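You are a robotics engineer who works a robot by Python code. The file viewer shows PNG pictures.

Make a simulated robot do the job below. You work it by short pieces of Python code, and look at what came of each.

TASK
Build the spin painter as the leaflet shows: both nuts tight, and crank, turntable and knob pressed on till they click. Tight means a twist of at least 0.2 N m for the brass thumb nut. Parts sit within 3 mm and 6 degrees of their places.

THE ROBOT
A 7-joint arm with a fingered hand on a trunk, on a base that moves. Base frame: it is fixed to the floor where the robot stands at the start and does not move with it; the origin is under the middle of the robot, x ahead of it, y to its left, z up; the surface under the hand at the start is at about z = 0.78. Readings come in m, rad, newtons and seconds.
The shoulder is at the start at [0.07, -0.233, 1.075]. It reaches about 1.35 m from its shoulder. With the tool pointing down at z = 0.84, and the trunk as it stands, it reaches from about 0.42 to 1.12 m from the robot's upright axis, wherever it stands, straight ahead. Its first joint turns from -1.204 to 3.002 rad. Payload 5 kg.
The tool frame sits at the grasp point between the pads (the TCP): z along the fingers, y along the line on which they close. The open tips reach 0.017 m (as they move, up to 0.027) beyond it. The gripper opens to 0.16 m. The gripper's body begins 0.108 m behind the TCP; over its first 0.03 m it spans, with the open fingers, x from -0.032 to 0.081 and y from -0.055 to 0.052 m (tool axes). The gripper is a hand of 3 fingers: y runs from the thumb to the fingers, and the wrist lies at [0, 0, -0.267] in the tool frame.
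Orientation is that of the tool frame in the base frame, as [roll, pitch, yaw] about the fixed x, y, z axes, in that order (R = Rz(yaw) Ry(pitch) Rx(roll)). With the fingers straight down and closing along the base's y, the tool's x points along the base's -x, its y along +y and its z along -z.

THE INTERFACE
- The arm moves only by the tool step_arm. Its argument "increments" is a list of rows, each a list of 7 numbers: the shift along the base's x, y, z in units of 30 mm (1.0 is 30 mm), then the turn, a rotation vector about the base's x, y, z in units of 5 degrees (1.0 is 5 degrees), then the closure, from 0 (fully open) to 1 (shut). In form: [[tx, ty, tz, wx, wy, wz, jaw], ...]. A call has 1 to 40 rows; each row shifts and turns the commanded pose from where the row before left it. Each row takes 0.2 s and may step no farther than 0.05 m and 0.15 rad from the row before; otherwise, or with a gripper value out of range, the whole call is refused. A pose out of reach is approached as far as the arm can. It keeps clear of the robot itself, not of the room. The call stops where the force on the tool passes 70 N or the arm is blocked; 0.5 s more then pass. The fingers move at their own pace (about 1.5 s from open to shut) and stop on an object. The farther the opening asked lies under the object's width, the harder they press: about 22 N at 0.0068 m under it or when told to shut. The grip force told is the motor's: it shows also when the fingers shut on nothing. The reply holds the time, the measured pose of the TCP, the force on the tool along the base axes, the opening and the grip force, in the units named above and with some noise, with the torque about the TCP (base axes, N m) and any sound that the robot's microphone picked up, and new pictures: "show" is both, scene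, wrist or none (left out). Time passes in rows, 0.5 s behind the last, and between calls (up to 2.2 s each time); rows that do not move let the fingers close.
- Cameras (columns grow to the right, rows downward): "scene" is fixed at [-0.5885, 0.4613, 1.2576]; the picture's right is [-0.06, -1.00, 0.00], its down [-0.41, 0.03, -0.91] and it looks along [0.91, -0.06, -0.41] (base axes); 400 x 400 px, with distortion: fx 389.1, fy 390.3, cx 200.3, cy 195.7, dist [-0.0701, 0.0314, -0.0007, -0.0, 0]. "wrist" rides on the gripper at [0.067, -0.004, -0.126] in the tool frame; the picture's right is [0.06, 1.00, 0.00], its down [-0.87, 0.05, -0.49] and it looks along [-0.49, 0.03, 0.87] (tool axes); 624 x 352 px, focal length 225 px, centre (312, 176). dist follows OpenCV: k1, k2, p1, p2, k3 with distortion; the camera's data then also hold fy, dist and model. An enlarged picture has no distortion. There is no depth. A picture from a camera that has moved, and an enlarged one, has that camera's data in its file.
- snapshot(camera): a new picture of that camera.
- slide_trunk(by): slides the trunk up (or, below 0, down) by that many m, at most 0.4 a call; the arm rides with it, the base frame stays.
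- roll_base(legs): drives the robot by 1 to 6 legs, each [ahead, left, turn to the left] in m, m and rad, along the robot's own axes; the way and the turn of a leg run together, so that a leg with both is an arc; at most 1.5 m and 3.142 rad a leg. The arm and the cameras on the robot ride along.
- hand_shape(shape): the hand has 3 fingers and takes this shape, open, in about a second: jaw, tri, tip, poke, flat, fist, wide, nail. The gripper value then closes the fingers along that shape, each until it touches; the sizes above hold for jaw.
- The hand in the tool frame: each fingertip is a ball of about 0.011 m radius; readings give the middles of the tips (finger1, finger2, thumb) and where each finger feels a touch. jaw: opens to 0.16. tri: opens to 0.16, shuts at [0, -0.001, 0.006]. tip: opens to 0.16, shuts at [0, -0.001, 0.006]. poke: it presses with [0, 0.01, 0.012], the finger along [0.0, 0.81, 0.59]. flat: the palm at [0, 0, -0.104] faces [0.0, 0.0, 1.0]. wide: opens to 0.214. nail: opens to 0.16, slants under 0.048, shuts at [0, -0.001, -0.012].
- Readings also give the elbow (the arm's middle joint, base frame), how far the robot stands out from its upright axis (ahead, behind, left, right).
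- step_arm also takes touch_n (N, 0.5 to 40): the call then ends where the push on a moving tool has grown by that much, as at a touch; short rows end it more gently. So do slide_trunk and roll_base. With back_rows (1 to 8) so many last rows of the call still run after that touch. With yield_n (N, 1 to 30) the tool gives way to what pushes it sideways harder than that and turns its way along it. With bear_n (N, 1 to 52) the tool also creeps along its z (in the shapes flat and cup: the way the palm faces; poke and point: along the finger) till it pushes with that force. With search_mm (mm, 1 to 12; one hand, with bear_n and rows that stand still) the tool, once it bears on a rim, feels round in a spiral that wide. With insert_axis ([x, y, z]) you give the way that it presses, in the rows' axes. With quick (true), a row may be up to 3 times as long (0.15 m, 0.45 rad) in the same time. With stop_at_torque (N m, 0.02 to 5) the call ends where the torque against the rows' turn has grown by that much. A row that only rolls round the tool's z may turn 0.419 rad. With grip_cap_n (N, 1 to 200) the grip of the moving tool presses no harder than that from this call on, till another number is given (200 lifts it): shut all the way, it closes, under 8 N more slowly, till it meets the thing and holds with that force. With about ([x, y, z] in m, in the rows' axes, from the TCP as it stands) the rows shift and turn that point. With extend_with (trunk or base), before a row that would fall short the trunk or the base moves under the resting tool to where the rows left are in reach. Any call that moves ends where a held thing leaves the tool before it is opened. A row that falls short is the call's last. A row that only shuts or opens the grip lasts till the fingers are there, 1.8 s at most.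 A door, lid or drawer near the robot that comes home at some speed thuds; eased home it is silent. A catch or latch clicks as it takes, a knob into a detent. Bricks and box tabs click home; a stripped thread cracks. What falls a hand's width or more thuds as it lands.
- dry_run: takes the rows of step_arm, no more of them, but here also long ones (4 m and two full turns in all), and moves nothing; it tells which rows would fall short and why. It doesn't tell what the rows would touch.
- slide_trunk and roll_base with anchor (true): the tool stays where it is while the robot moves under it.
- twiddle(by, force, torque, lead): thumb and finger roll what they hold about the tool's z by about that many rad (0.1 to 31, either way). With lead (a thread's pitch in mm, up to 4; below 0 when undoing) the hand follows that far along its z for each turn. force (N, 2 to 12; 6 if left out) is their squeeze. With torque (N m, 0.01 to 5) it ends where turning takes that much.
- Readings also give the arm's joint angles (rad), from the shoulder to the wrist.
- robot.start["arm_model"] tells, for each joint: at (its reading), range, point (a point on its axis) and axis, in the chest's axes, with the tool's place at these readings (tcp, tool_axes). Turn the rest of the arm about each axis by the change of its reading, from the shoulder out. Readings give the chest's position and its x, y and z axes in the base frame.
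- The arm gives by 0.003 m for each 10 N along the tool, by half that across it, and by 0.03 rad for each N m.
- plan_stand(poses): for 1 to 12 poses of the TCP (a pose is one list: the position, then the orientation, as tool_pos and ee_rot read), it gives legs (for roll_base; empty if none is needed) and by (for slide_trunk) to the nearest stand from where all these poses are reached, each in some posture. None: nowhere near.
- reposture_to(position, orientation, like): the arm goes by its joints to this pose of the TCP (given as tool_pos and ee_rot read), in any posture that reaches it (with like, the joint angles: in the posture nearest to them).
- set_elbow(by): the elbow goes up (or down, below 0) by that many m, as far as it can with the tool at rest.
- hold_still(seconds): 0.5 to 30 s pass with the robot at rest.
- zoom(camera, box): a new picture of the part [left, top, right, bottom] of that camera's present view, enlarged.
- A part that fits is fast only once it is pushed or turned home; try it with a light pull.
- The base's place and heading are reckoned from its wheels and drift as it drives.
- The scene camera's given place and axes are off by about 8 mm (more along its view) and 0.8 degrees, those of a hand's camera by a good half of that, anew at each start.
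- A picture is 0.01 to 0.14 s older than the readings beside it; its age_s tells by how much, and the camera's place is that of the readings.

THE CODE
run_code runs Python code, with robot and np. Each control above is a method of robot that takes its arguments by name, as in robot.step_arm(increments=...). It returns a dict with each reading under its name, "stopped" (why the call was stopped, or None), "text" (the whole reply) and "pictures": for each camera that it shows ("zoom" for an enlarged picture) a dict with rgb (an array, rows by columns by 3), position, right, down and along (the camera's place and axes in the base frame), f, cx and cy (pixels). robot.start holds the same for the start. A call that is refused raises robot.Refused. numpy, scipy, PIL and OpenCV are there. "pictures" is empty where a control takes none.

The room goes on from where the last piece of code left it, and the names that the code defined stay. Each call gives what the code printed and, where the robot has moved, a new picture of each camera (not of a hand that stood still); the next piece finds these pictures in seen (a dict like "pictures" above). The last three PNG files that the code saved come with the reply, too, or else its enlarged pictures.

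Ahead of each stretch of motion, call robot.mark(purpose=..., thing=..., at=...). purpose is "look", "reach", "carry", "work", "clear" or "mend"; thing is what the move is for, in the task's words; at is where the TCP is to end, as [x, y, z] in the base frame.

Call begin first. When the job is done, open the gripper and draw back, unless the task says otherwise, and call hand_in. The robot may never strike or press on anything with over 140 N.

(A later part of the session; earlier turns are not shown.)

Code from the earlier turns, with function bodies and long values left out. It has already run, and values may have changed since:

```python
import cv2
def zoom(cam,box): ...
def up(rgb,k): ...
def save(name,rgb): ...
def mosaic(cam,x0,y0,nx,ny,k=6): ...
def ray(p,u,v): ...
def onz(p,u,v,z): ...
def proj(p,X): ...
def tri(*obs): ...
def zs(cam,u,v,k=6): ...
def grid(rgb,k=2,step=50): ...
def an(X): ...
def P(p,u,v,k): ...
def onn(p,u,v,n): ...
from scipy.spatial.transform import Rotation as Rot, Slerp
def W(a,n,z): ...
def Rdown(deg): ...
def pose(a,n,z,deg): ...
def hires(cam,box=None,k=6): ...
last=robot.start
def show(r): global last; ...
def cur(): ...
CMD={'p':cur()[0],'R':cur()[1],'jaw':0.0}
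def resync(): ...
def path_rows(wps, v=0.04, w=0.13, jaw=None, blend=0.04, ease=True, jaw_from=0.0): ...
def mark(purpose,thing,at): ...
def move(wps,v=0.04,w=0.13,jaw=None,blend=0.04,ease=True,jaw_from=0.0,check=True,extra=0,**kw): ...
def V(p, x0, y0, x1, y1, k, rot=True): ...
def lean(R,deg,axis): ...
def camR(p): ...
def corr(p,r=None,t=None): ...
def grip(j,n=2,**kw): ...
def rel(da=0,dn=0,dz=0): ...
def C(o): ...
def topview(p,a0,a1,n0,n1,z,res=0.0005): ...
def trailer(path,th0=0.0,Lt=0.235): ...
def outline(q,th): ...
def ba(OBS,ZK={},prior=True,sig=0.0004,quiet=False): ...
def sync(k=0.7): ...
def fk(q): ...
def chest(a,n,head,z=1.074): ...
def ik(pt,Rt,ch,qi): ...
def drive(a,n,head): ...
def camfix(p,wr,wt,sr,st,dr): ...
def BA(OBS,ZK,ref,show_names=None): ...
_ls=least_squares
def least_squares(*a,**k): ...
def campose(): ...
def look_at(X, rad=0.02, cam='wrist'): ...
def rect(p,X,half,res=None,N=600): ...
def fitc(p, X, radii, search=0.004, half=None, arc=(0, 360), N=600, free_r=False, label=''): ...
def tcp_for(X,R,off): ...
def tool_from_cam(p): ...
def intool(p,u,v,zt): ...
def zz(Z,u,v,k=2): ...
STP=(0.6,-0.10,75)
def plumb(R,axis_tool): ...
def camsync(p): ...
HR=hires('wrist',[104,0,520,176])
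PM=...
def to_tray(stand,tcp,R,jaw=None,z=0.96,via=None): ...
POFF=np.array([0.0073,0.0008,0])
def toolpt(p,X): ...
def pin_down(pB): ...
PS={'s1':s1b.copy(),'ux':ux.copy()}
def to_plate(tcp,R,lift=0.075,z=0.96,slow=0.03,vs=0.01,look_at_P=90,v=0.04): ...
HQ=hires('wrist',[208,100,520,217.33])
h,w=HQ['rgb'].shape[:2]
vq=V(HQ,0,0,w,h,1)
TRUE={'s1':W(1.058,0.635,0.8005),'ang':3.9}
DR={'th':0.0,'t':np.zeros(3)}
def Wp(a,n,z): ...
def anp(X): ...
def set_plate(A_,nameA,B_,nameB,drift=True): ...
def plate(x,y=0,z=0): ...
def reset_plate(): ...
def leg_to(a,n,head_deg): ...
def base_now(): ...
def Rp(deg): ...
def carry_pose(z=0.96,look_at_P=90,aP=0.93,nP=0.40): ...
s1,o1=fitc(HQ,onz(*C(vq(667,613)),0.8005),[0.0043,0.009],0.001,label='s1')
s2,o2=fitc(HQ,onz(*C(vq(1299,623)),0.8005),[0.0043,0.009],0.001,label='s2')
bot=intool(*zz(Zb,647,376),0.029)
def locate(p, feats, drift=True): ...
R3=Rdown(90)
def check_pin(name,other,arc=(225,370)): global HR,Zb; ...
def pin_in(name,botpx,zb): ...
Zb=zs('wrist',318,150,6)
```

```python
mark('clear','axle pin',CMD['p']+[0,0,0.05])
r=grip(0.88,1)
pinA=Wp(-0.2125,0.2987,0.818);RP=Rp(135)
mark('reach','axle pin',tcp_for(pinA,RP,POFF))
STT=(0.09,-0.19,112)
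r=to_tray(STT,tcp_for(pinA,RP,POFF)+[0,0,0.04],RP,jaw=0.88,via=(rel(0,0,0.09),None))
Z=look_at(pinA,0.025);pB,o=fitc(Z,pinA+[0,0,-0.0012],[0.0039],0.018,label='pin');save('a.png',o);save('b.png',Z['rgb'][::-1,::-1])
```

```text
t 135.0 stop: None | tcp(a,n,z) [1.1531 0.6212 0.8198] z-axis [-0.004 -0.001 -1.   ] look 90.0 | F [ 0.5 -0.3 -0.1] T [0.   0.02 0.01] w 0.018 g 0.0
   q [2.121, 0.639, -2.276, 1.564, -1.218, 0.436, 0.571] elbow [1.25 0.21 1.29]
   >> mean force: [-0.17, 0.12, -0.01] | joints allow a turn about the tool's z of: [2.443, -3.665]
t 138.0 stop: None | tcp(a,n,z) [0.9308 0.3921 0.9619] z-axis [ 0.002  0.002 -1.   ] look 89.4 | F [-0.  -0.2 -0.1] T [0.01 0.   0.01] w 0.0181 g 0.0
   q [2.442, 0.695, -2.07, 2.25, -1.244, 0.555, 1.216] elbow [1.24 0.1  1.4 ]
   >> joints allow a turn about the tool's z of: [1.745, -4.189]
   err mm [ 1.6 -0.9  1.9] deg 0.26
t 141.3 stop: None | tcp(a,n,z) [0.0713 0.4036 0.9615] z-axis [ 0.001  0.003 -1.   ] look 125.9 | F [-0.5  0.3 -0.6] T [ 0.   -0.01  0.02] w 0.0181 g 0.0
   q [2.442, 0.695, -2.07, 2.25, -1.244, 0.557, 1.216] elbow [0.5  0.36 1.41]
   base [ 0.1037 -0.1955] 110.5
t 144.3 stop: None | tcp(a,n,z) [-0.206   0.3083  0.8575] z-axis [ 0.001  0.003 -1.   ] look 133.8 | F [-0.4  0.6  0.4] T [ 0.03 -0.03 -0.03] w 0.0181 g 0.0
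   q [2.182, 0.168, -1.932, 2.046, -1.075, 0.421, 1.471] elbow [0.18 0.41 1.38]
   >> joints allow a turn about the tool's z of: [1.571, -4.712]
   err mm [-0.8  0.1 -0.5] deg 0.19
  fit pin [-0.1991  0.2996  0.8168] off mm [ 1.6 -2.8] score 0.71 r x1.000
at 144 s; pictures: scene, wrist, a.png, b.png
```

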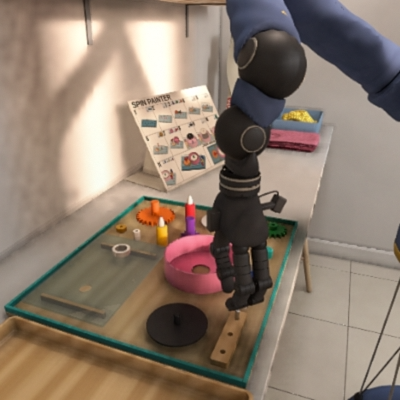

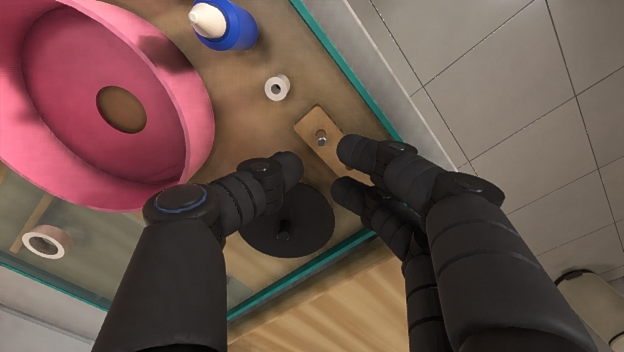

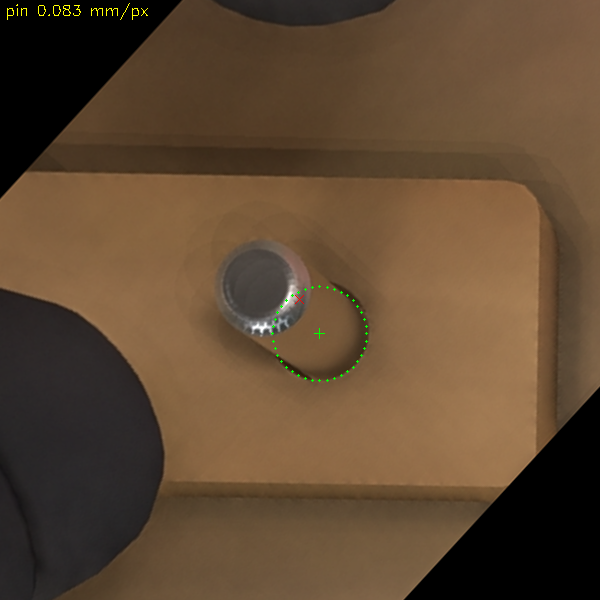

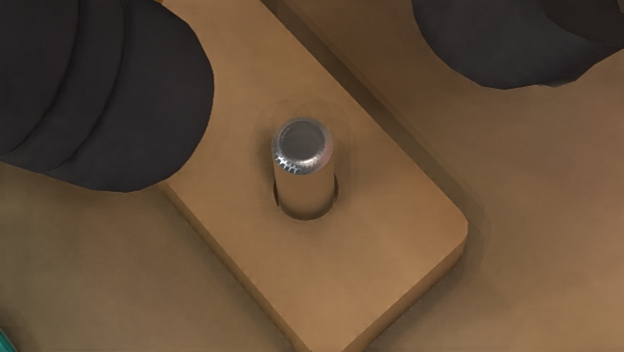

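```python
pB,o=fitc(Z,pinA+W(-0.0031,0.0011,-0.0012),[0.0039],0.001,label='pin')
p2,Z2=pin_down(pB)
```

```text
fit pin [-0.2038  0.3034  0.8168] off mm [ 0.  -0.1] score 0.43 r x1.000
t 145.6 stop: None | tcp(a,n,z) [-0.208   0.3097  0.8176] z-axis [-0.     0.001 -1.   ] look 133.8 | F [0.6 0.4 0.6] T [-0.02  0.02 -0.02] w 0.0136 g 0.0
   q [2.138, 0.147, -1.965, 2.047, -1.051, 0.361, 1.482] elbow [0.17 0.42 1.36]
   >> touch: [[0.0105, 0.0159, 0.0187], [-0.0146, 0.0148, 0.0192], -] | joints allow a turn about the tool's z of: [1.571, -4.712]
   err mm [ 0.3  0.5 -1.2] deg 0.13
  fit pin [-0.2031  0.3033  0.8168] off mm [ 0.7 -0.1] score 0.52 r x1.000
in tool [0.0083 0.001  0.0016]
at 146 s; pictures: scene, wrist, a.png, b.png
```

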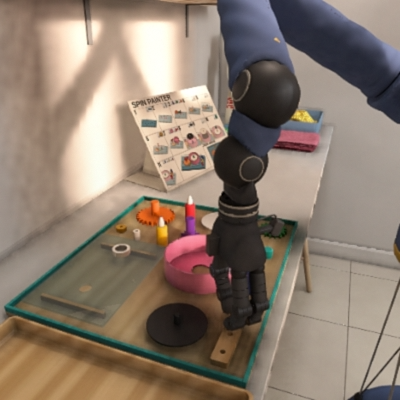

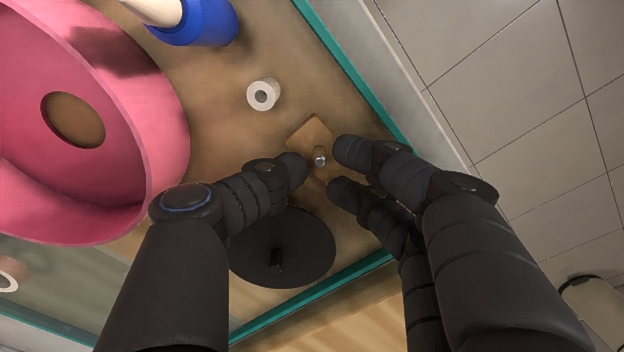

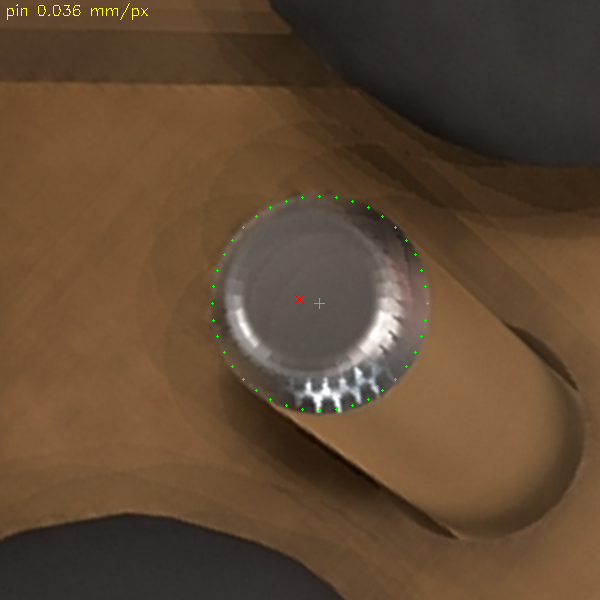

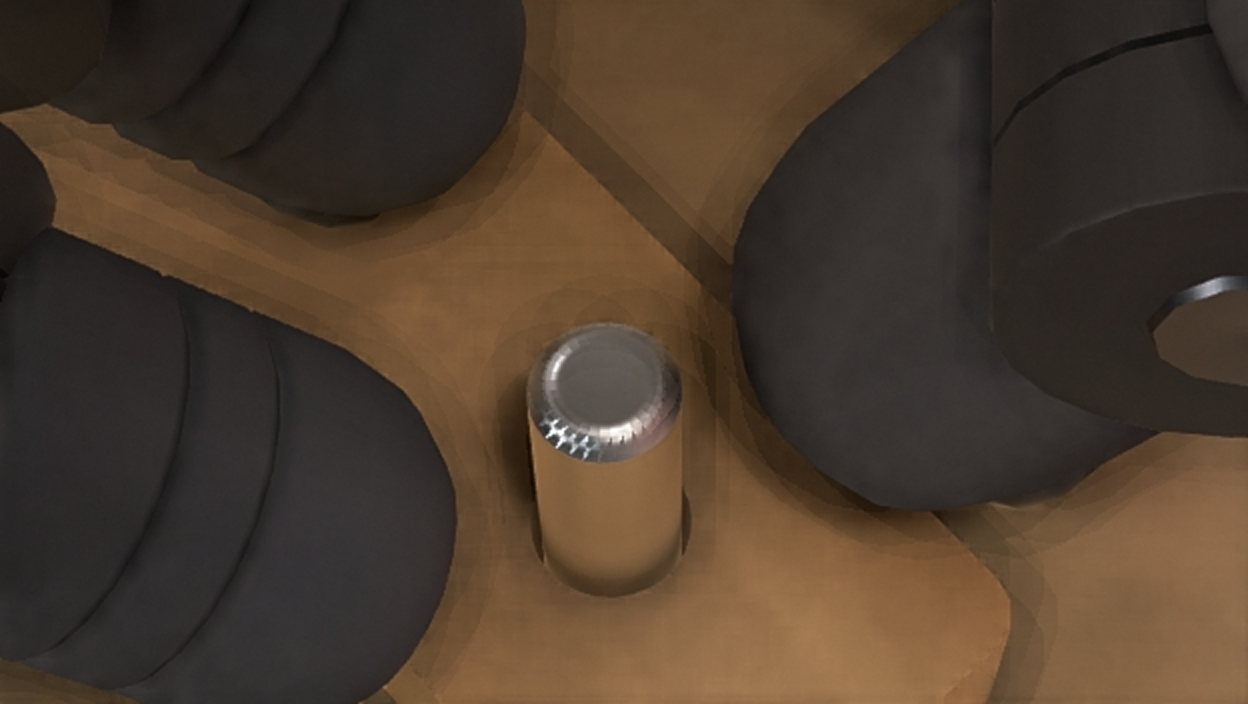

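```python
r=move([(rel(0,0,0.0008)+RP.apply([0.0007,0,0]),None)],v=0.004,check=False)
r=grip(1.0,3,grip_cap_n=7);print(r['fingertips'])
assert r['grasp_force']>4 and 'touch' in r
reset_plate()
mark('carry','axle pin',plate('s1')+[0,0,0.02])
r=to_plate(tcp_for(plate('s1')+[0,0,0.02],Rp(90),[0.0073,0.0005,0.029]),Rp(90),slow=0.02)
HQ=hires('wrist',[104,90,416,207.33])
save('a.png',HQ['rgb'][::-1,::-1])
Zb=zs('wrist',318,150,6);save('b.png',up(Zb['rgb'][::-1,::-1],2))
```

```text
t 146.3 stop: None | tcp(a,n,z) [-0.2074  0.3098  0.8177] z-axis [-0.     0.001 -1.   ] look 133.8 | F [ 0.4 -0.2  0.2] T [0.   0.01 0.  ] w 0.0137 g 0.1
   q [2.138, 0.148, -1.965, 2.049, -1.051, 0.36, 1.482] elbow [0.17 0.42 1.36]
   >> joints allow a turn about the tool's z of: [1.571, -4.712]
   err mm [ 0.4  1.1 -1.9] deg 0.13
t 147.7 stop: None | tcp(a,n,z) [-0.2076  0.3096  0.8176] z-axis [-0.     0.001 -1.   ] look 133.8 | F [-0.3 -0.8  0.7] T [-0.01  0.03 -0.01] w 0.0023 g 5.3
   q [2.138, 0.147, -1.965, 2.049, -1.051, 0.36, 1.482] elbow [0.17 0.42 1.36]
   >> mean force: [0.37, 0.12, 0.31] | touch: [[0.0097, 0.0017, 0.0062], -, [0.0047, -0.0051, 0.0046]] | joints allow a turn about the tool's z of: [1.571, -4.712]
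[[0.015, 0.0093, 0.0057], [-0.015, 0.0073, 0.0039], [0.0004, -0.0131, 0.0046]]
t 148.6 stop: None | tcp(a,n,z) [-0.2081  0.308   0.8389] z-axis [ 0.001  0.003 -1.   ] look 133.8 | F [0.4 0.2 0.1] T [-0.04  0.    0.01] w 0.0023 g 5.3
   q [2.159, 0.157, -1.946, 2.046, -1.065, 0.391, 1.477] elbow [0.17 0.41 1.37]
   >> touch: [[0.0097, 0.0017, 0.0058], -, [0.0051, -0.0039, 0.0046]] | joints allow a turn about the tool's z of: [1.571, -4.712]
   err mm [-0.4 -1.3  0.7] deg 0.13
t 151.4 stop: None | tcp(a,n,z) [0.0826 0.403  0.9605] z-axis [-0.003 -0.002 -1.   ] look 125.7 | F [ 0.2 -0.  -0.5] T [-0.04  0.04  0.02] w 0.0008 g 7.5
   q [2.442, 0.717, -2.066, 2.264, -1.257, 0.559, 1.211] elbow [0.51 0.36 1.4 ]
   >> touch: [[0.0094, 0.0022, 0.0059], -, [0.0049, -0.0043, 0.004]] | joints allow a turn about the tool's z of: [1.745, -4.189]
   err mm [ 0.3 -0.4  0.5] deg 0.26
t 155.1 stop: None | tcp(a,n,z) [0.9448 0.3814 0.9608] z-axis [ 0.002 -0.004 -1.   ] look 89.1 | F [-0.1  0.4 -0.5] T [-0.03 -0.   -0.01] w 0.0007 g 7.1
   q [2.44, 0.712, -2.066, 2.262, -1.258, 0.559, 1.213] elbow [1.26 0.09 1.4 ]
   >> touch: [[0.0097, 0.0025, 0.006], -, [0.0048, -0.0042, 0.0044]]
   base [ 0.6058 -0.1108] 74.5
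t 158.4 stop: None | tcp(a,n,z) [1.078  0.6207 0.8485] z-axis [-0.001 -0.004 -1.   ] look 89.1 | F [ 0.8  0.4 -1.1] T [-0.01  0.03 -0.02] w 0.0003 g 6.8
   q [2.169, 0.555, -2.264, 1.648, -1.189, 0.468, 0.745] elbow [1.22 0.23 1.33]
   >> touch: [[0.0099, 0.0021, 0.0064], -, [0.0049, -0.0047, 0.0061]] | joints allow a turn about the tool's z of: [2.269, -3.84]
   err mm [ 1.4 -1.1 -1. ] deg 0.3
at 158 s; pictures: scene, wrist, a.png, b.png
```

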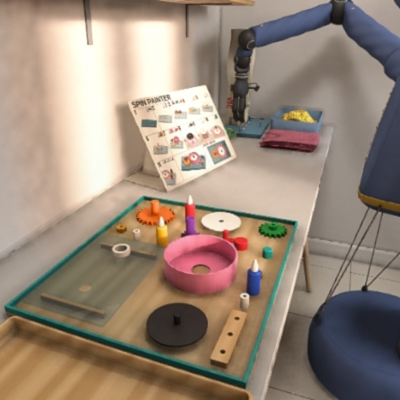

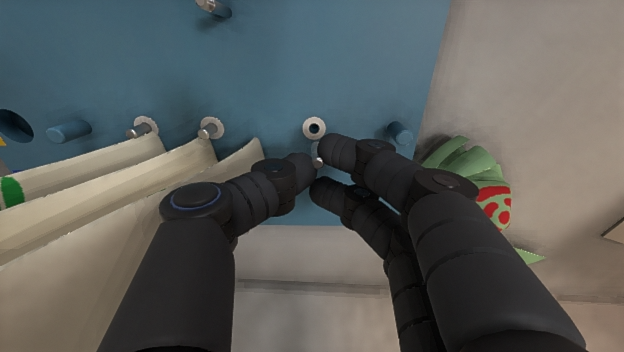

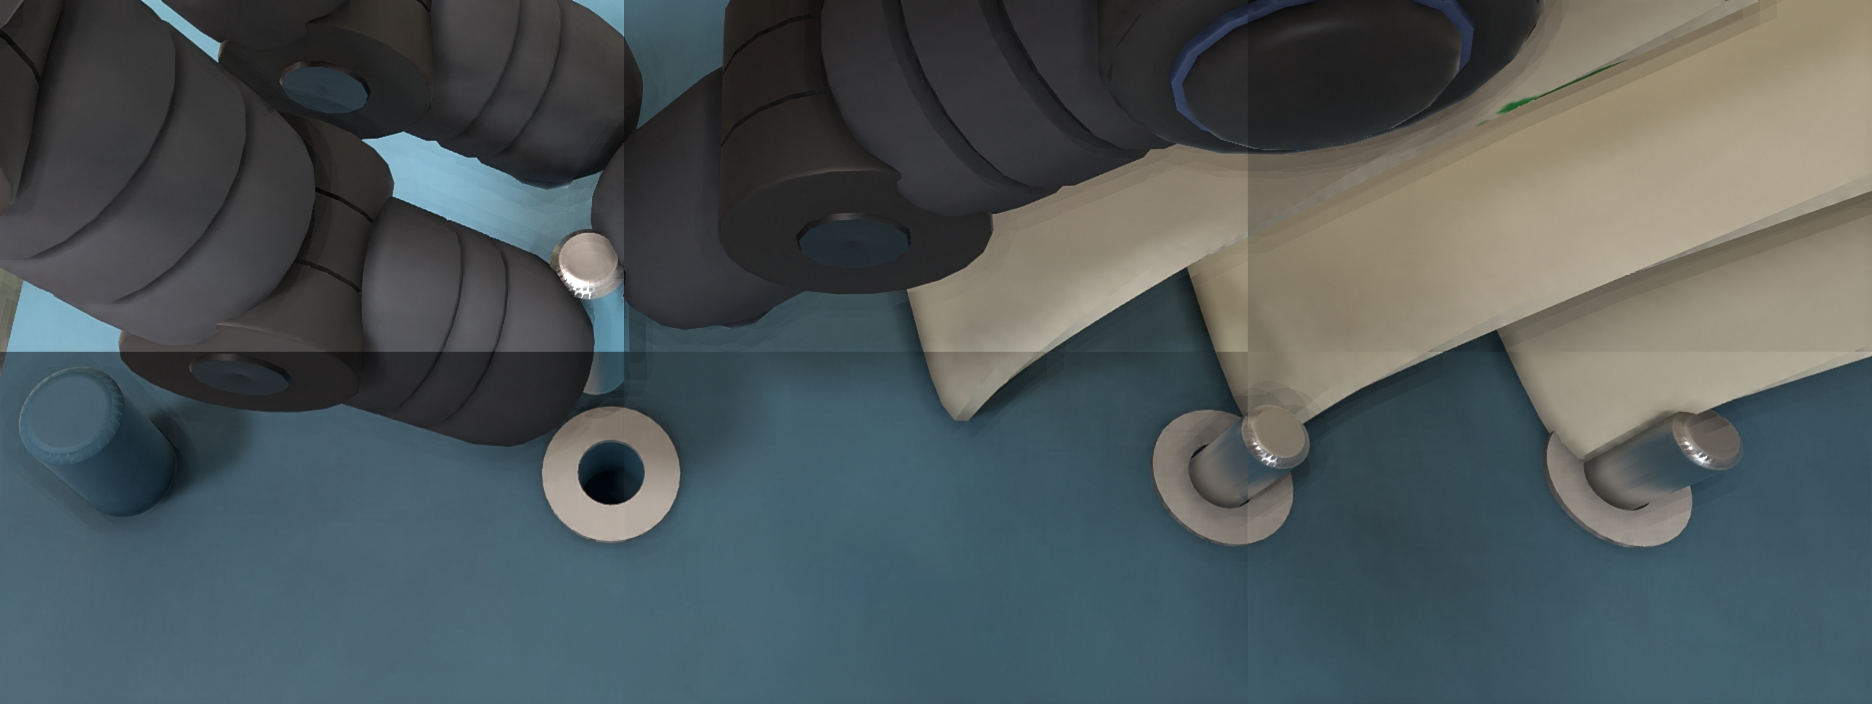

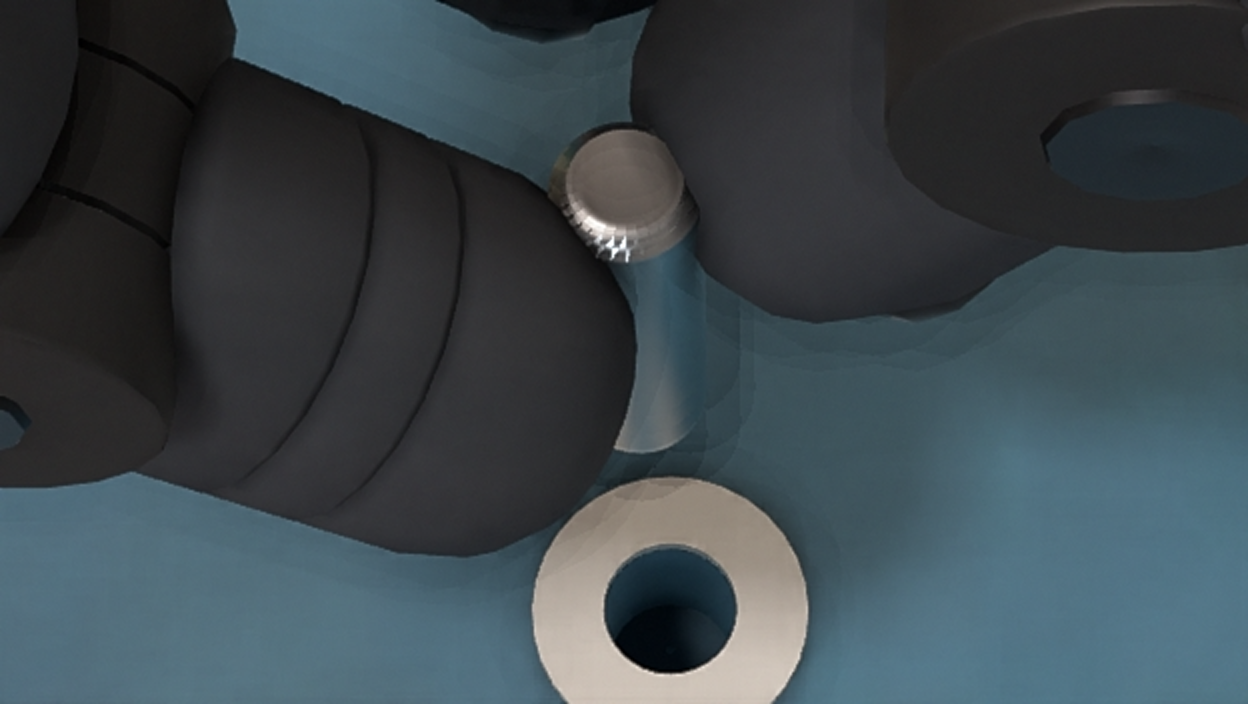

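```python
h,w=HQ['rgb'].shape[:2]; vq=V(HQ,0,0,w,h,1)
s1,o1=fitc(HQ,onz(*C(vq(611,473)),0.8005),[0.0043,0.009],0.001,label='s1')
s3,o3=fitc(HQ,onz(*C(vq(1619,481)),0.8005),[0.009],0.001,arc=(170,340),label='s3')
s2,o2=fitc(HQ,onz(*C(vq(1222,476)),0.8005),[0.009],0.001,arc=(100,330),label='s2')
locate(HQ,{'s1':s1,'s2':s2,'s3':s3})
for n,q in (('s2',(1277,433)),('s3',(1712,436))):
    o,d=ray(*C(vq(*q)));X=plate(n);t=((X-o)[:2]@d[:2])/(d[:2]@d[:2]);print(n,'pin height',(o+t*d-X)*1000)
top=intool(*zz(Zb,624,179),0.001);bot=intool(*zz(Zb,642,395),0.0295);print(top,bot)
CMD['p'],CMD['R']=tool_from_cam(HQ)
R3=plumb(Rp(90),bot-top)
r=move([(tcp_for(plate('s1')+[0,0,0.005],R3,bot),R3)],v=0.012,extra=1)
HR=hires('wrist',[156,105,364,163.67]);Zb=zs('wrist',318,150,6);save('b.png',up(Zb['rgb'][::-1,::-1],2))
a,o1=fitc(HR,plate('s1'),[0.009],0.004,arc=(225,370),label='s1')
b,o2=fitc(HR,plate('s2'),[0.009],0.004,arc=(150,330),label='s2')
save('a.png',np.hstack([o1,o2]));locate(HR,{'s1':a,'s2':b},False)
```

```text
fit s1 [1.08   0.6062 0.8005] off mm [-0.1  0.2] score 0.90 r x1.000
  fit s3 [1.2114 0.6117 0.8005] off mm [0.1 0.6] score 0.93 r x1.000
  fit s2 [1.1597 0.6095 0.8005] off mm [0.1 0.2] score 0.91 r x1.000
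  plate s1 [1.08   0.6064 0.7998] angle 2.38 res mm [0.01 0.03 0.03]
s2 pin height [ 0.0167 -0.0773 16.6466]
s3 pin height [ 0.001  -0.2968 16.9473]
[0.0067 0.0001 0.001 ] [ 0.007  -0.0006  0.0295]
t 159.1 stop: None | tcp(a,n,z) [1.0815 0.6124 0.835 ] z-axis [-0.024  0.012 -1.   ] look 88.6 | F [ 0.3 -0.3  0.4] T [0.04 0.01 0.  ] w 0.0003 g 6.7
   q [2.154, 0.592, -2.257, 1.677, -1.164, 0.442, 0.763] elbow [1.24 0.22 1.32]
   >> touch: [[0.0104, 0.002, 0.0063], -, [0.0054, -0.0036, 0.0058]] | joints allow a turn about the tool's z of: [2.269, -3.84]
   err mm [ 1.2 -0.7  0.6] deg 0.18
  fit s1 [1.0798 0.6054 0.7998] off mm [-0.3 -1. ] score 0.74 r x1.000
  fit s2 [1.1597 0.609  0.7998] off mm [-0.3 -0.8] score 0.86 r x1.000
  plate s1 [1.0798 0.6054 0.7998] angle 2.53 res mm [0.01 0.01]
at 159 s; pictures: scene, wrist, b.png, a.png
```

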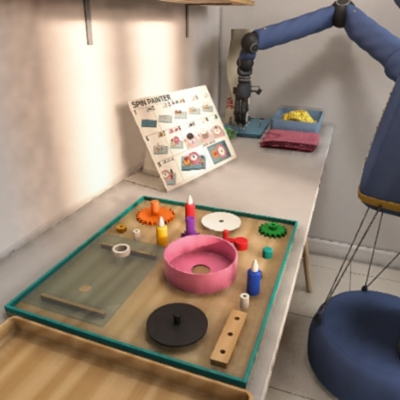

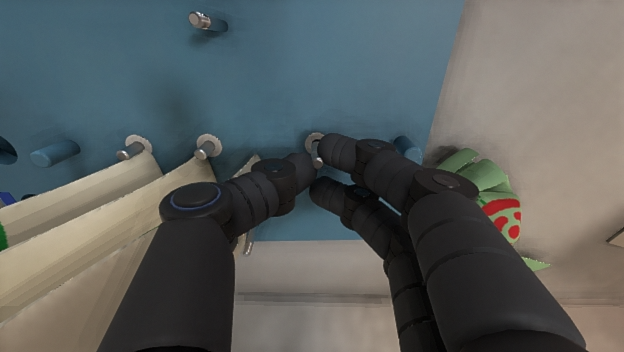

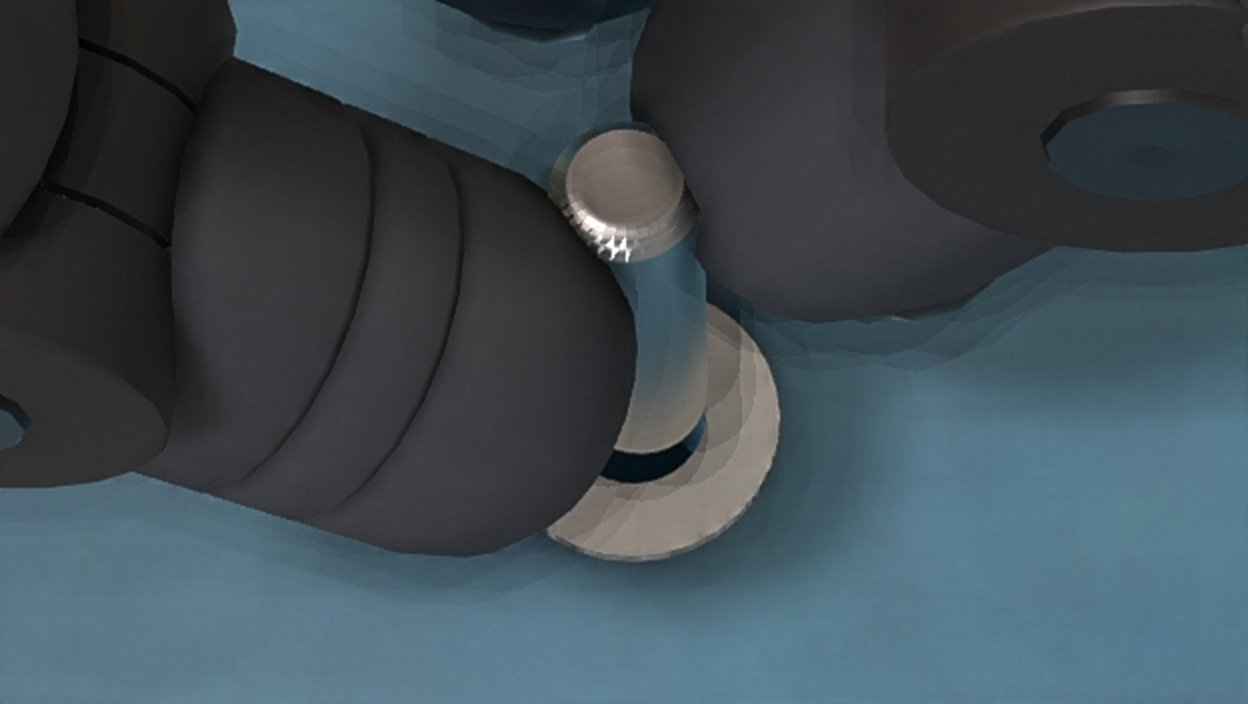

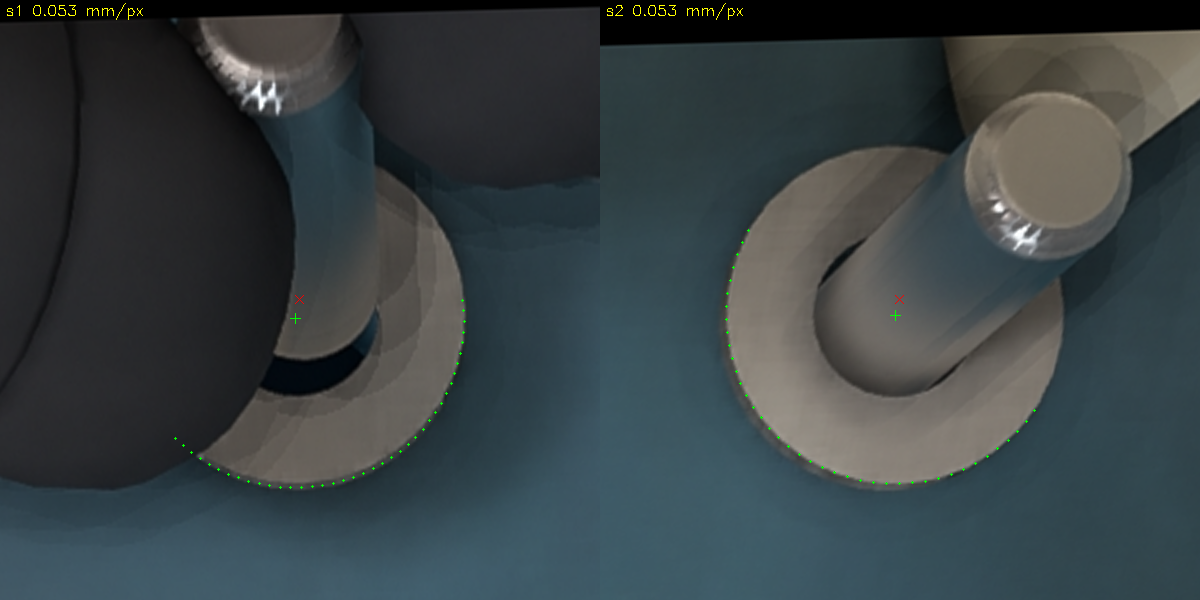

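```python
r=pin_in('s1',(642,395),0.0295)
assert not r['stopped'] or cur()[0][2]<0.823
mark('clear','axle pin',CMD['p']+[0,0,0.05])
r=grip(0.88,1)
pur=Wp(0.030,0.4845,0.8435);RG_=Rp(150)
mark('reach','purple gear',pur+[0,0,-0.005])
sync();cp,cR=carry_pose(0.96)
r=move([(rel(0,0,0.09),None),(cp,cR)],blend=0.08,jaw=0.72,jaw_from=0.15)
save('c.png',up(zs('scene',243,120,6)['rgb'],2))
r=drive(0.22,-0.19,105)
r=move([(pur+[0,0,0.05],RG_)],extra=1)
Z=look_at(pur+[0,0,-0.025],0.04);save('b.png',Z['rgb'][::-1,::-1])
```

```text
off mm [-0.7  0.2  0. ] height 4.6
t 160.7 stop: None | tcp(a,n,z) [1.0809 0.6142 0.821 ] z-axis [-0.024  0.012 -1.   ] look 88.6 | F [ 0.7 -0.2  0.6] T [-0.01  0.    0.01] w 0.0003 g 6.7
   q [2.107, 0.609, -2.203, 1.672, -1.199, 0.403, 0.752] elbow [1.25 0.22 1.3 ]
   >> touch: [[0.01, 0.0023, 0.0062], -, [0.0044, -0.0037, 0.0048]] | joints allow a turn about the tool's z of: [2.269, -3.84]
   err mm [0.8 2.1 1.7] deg 0.18
t 161.9 stop: None | tcp(a,n,z) [1.0808 0.6141 0.8212] z-axis [-0.025  0.012 -1.   ] look 88.6 | F [-0.1 -0.5 -0.5] T [-0.01 -0.    0.02] w 0.0191 g 0.0
   q [2.107, 0.609, -2.203, 1.672, -1.199, 0.405, 0.752] elbow [1.25 0.22 1.3 ]
   >> mean force: [-0.05, 0.03, -0.41] | joints allow a turn about the tool's z of: [2.269, -3.84]
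t 164.6 stop: None | tcp(a,n,z) [0.9405 0.3853 0.9604] z-axis [ 0.002  0.006 -1.   ] look 89.2 | F [-0.4 -1.2 -0.2] T [ 0.03 -0.03 -0.02] w 0.0449 g 0.0
   q [2.433, 0.705, -2.054, 2.262, -1.257, 0.548, 1.223] elbow [1.26 0.1  1.4 ]
   >> joints allow a turn about the tool's z of: [1.745, -4.189]
   err mm [ 0.4 -0.9  0.4] deg 0.43
t 167.1 stop: None | tcp(a,n,z) [0.2766 0.4027 0.9585] z-axis [-0.001  0.003 -1.   ] look 118.2 | F [ 0.4  0.1 -0.6] T [-0.03  0.01 -0.01] w 0.0449 g 0.1
   q [2.431, 0.709, -2.056, 2.262, -1.257, 0.55, 1.22] elbow [0.7 0.3 1.4]
   base [ 0.2214 -0.1932] 103.6
t 169.7 stop: None | tcp(a,n,z) [0.0461 0.481  0.8951] z-axis [-0.     0.002 -1.   ] look 148.4 | F [ 0.2 -0.6 -0.8] T [-0.02  0.05  0.01] w 0.0449 g 0.0
   q [2.224, 0.284, -2.056, 1.878, -1.115, 0.504, 0.768] elbow [0.45 0.39 1.39]
   >> joints allow a turn about the tool's z of: [2.269, -4.014]
   err mm [-2.3 -2.2  1.6] deg 0.17
at 170 s; pictures: scene, wrist, c.png, b.png
```

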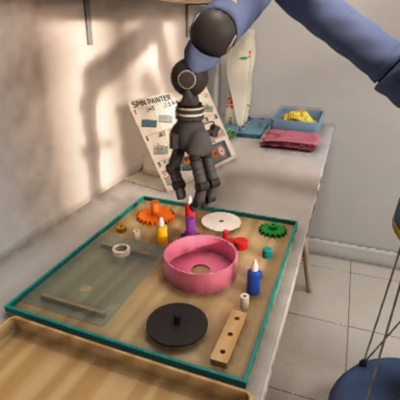

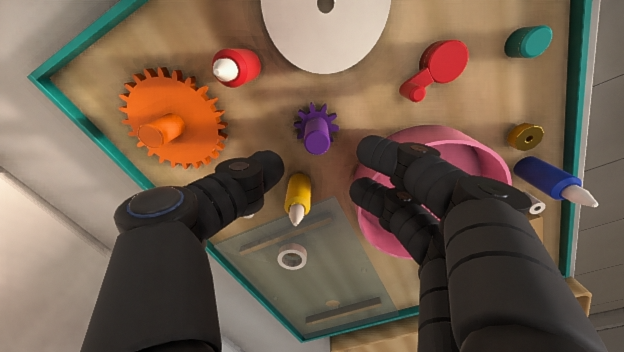

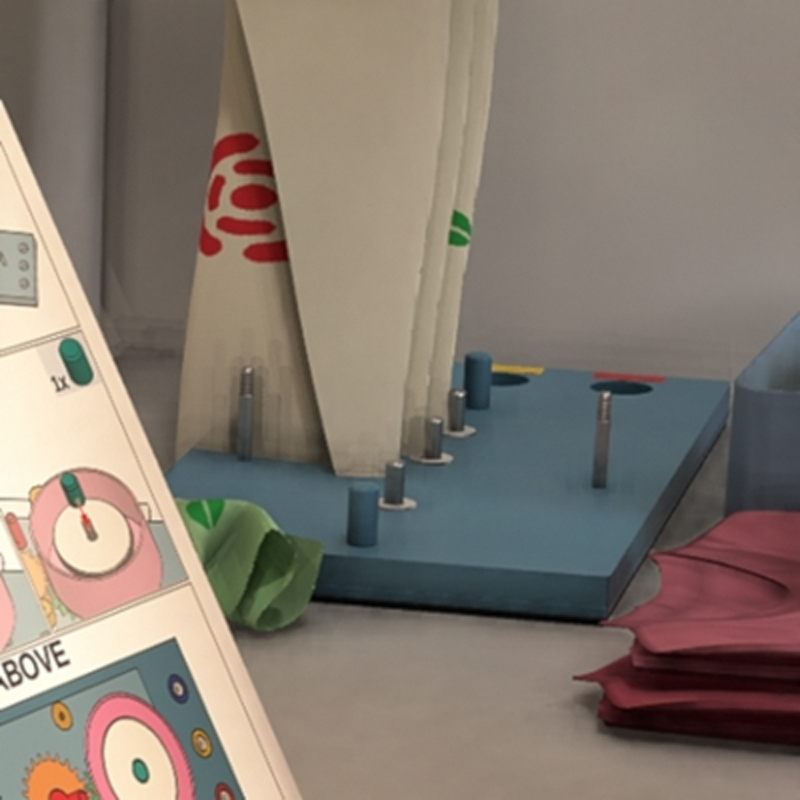

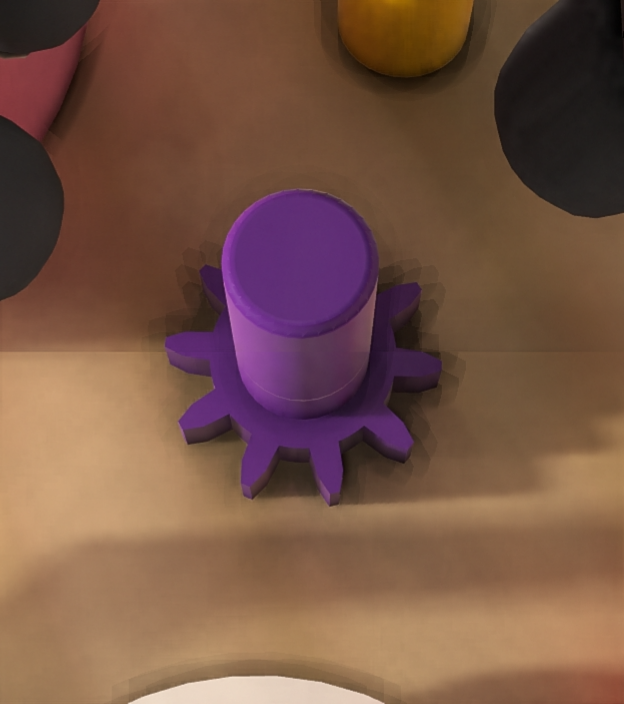

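```python
HT2=hires('wrist',[0,0,624,293.34])
h,w=Z['rgb'].shape[:2]; vz=V(Z,0,0,w,h,1)
X=onz(*C(vz(300,260)),0.8425)
pt,o1=fitc(Z,X,[0.011],0.002,free_r=True,label='hub')
tips=[(167,346),(185,421),(247,483),(334,490),(409,443),(440,364),(416,286),(205,267)]
def circ(P):
    A_=np.c_[2*P[:,:2],np.ones(len(P))];s=np.linalg.lstsq(A_,(P[:,:2]**2).sum(1),rcond=None)[0];return np.r_[s[:2],P[0,2]],np.sqrt(s[2]+s[0]**2+s[1]**2)
for z in (0.794,0.797,0.80):
    c,rr=circ(np.array([onz(*C(vz(*q)),z) for q in tips]));print(z,an(c),rr)
CMD['p'],CMD['R']=tool_from_cam(Z)
tgt=tcp_for(pt,RG_,[0,0.0035,0]);tgt[2]=0.836
r=move([(np.r_[tgt[:2],0.865],RG_),(tgt,RG_)],v=0.015,jaw=0.78,blend=0.02,extra=1)
Z2=look_at(pt+[0,0,-0.02],0.03)
p2,o2=fitc(Z2,pt,[0.011],0.003,free_r=True,label='hub');print(toolpt(Z2,p2))
save('a.png',np.hstack([o1,o2]));save('b.png',Z2['rgb'][::-1,::-1])
```

```text
fit hub [0.0462 0.482  0.8425] off mm [ 0.1 -0.2] score 0.84 r x0.985
0.794 [0.0442 0.4833 0.794 ] 0.023128247787621643
0.797 [0.0451 0.4829 0.797 ] 0.02281778049593489
0.8 [0.0459 0.4824 0.8   ] 0.022507313204261865
t 171.3 stop: None | tcp(a,n,z) [0.0482 0.4829 0.8366] z-axis [-0.     0.002 -1.   ] look 148.4 | F [-0.2 -0.8  0.1] T [-0.01 -0.    0.03] w 0.0348 g 0.0
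   q [2.155, 0.279, -2.084, 1.894, -1.08, 0.421, 0.785] elbow [0.45 0.41 1.36]
   >> joints allow a turn about the tool's z of: [2.269, -3.84]
   err mm [ 0.1 -2.1  0.6] deg 0.17
  fit hub [0.0481 0.4818 0.8425] off mm [ 1.9 -0.2] score 0.87 r x0.974
[ 0.0014  0.0032 -0.0067]
at 171 s; pictures: scene, wrist, a.png, b.png
```

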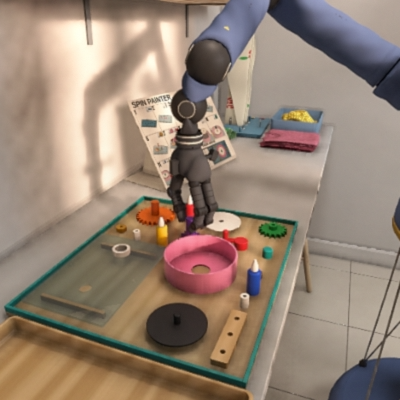

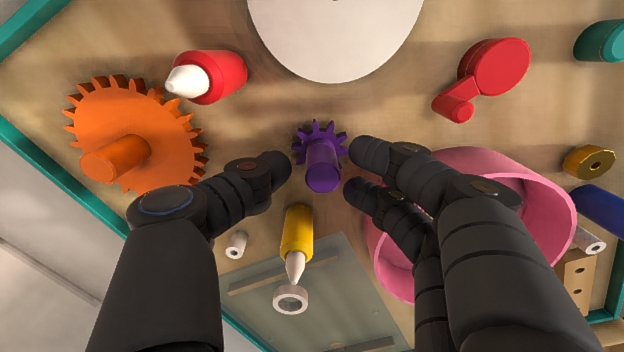

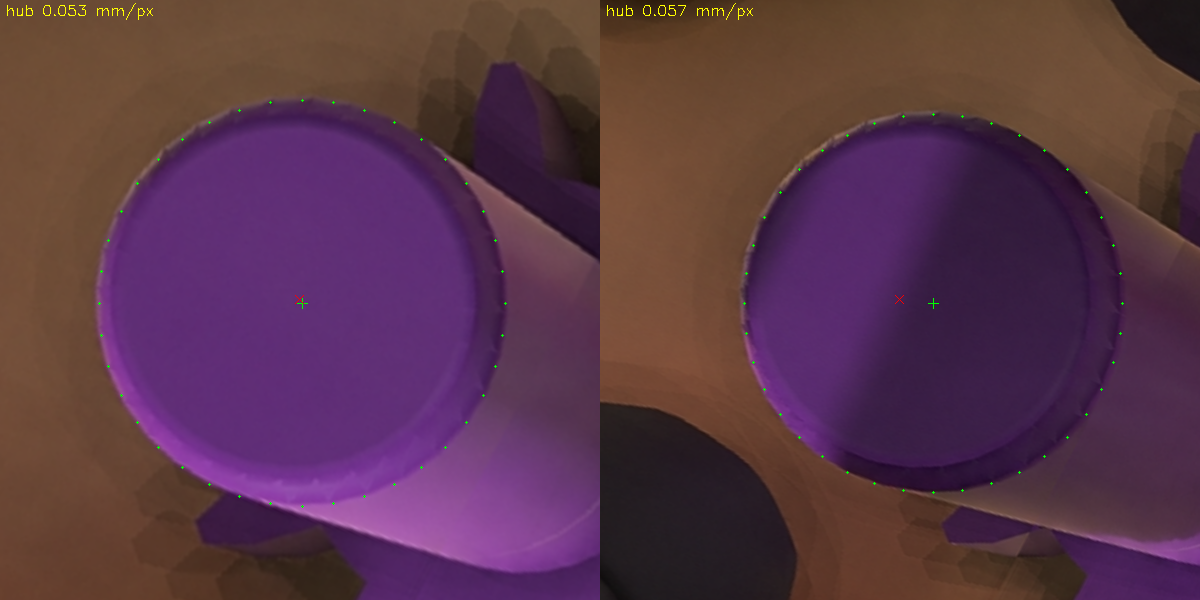

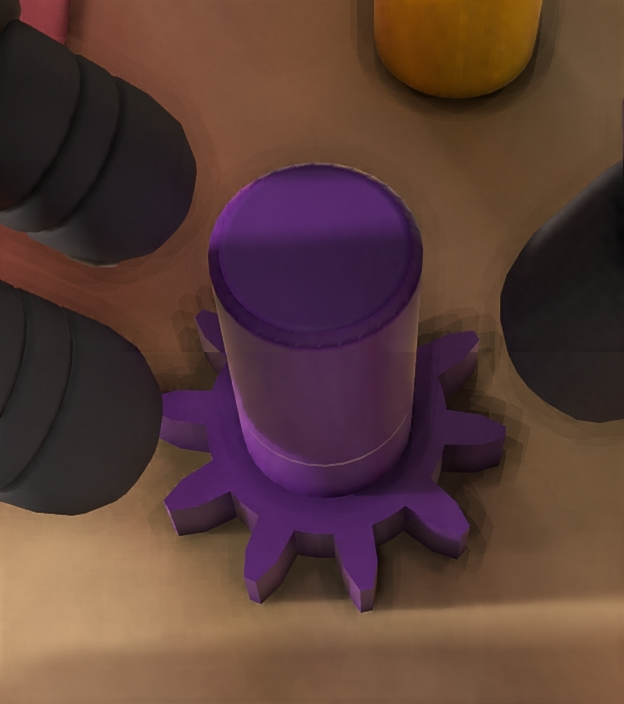

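```python
r=grip(1.0,2,grip_cap_n=12);print(r['fingertips'])
assert r['grasp_force']>6 and 'touch' in r
reset_plate()
mark('carry','purple gear',plate('s3')+[0,0,0.05])
R3=Rp(90)
r=to_plate(tcp_for(plate('s3')+[0,0,0.017+0.02],R3,[0,0.0035,0.048]),R3,slow=0,lift=0.12,z=0.96)
HQ=hires('wrist',[104,0,520,234.67])
save('a.png',cv2.resize(HQ['rgb'],None,fx=0.75,fy=0.75,interpolation=cv2.INTER_AREA)[::-1,::-1])
Zb=hires('wrist',[266,90,370,207.33]);save('b.png',up(Zb['rgb'][::-1,::-1],1.5))
```

```text
t 172.8 stop: None | tcp(a,n,z) [0.0489 0.4843 0.8362] z-axis [-0.     0.002 -1.   ] look 148.4 | F [-0.1  0.2  0.1] T [-0.04  0.02 -0.01] w 0.0115 g 12.1
   q [2.154, 0.279, -2.086, 1.892, -1.079, 0.421, 0.784] elbow [0.45 0.41 1.36]
   >> mean force: [0.09, 0.09, 0.32] | touch: [[0.0096, 0.0118, 0.0061], [-0.008, 0.0111, 0.0058], [0.0009, -0.0059, 0.0037]] | joints allow a turn about the tool's z of: [2.269, -3.84]
[[0.0158, 0.0168, 0.0054], [-0.015, 0.0148, 0.0056], [0.0001, -0.0145, 0.0042]]
t 175.5 stop: None | tcp(a,n,z) [0.274  0.4043 0.9597] z-axis [-0.001 -0.002 -1.   ] look 118.6 | F [-0.1 -0.8 -0.2] T [0.02 0.01 0.  ] w 0.0101 g 12.0
   q [2.424, 0.705, -2.051, 2.253, -1.262, 0.552, 1.208] elbow [0.69 0.31 1.4 ]
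   >> touch: [[0.0092, 0.0112, 0.0066], [-0.0084, 0.0105, 0.0062], [0.0011, -0.0061, 0.0045]] | joints allow a turn about the tool's z of: [1.745, -4.189]
   err mm [-1.9 -0.9 -0.3] deg 0.35
t 178.4 stop: None | tcp(a,n,z) [0.9486 0.3693 0.9609] z-axis [ 0.001 -0.    -1.   ] look 88.4 | F [-0.6 -0.5  0.3] T [-0.02 -0.01  0.03] w 0.01 g 12.2
   q [2.424, 0.702, -2.051, 2.251, -1.262, 0.552, 1.21] elbow [1.26 0.08 1.4 ]
   >> touch: [[0.0089, 0.0114, 0.0058], [-0.0085, 0.0115, 0.0054], [0.0011, -0.0057, 0.0051]]
   base [ 0.6012 -0.1213] 72.9
t 181.8 stop: None | tcp(a,n,z) [1.2172 0.6115 0.8847] z-axis [ 0.001 -0.    -1.   ] look 88.4 | F [ 0.4  0.3 -1.3] T [ 0.03 -0.03 -0.01] w 0.01 g 12.2
   q [2.194, 0.599, -2.344, 1.442, -1.251, 0.543, 0.463] elbow [1.25 0.18 1.33]
   >> touch: [[0.0094, 0.0117, 0.0064], [-0.0077, 0.011, 0.0064], [0.0008, -0.0067, 0.0048]] | joints allow a turn about the tool's z of: [2.618, -3.491]
   err mm [ 1.8 -0.3 -0.8] deg 0.12
at 182 s; pictures: scene, wrist, a.png, b.png
```

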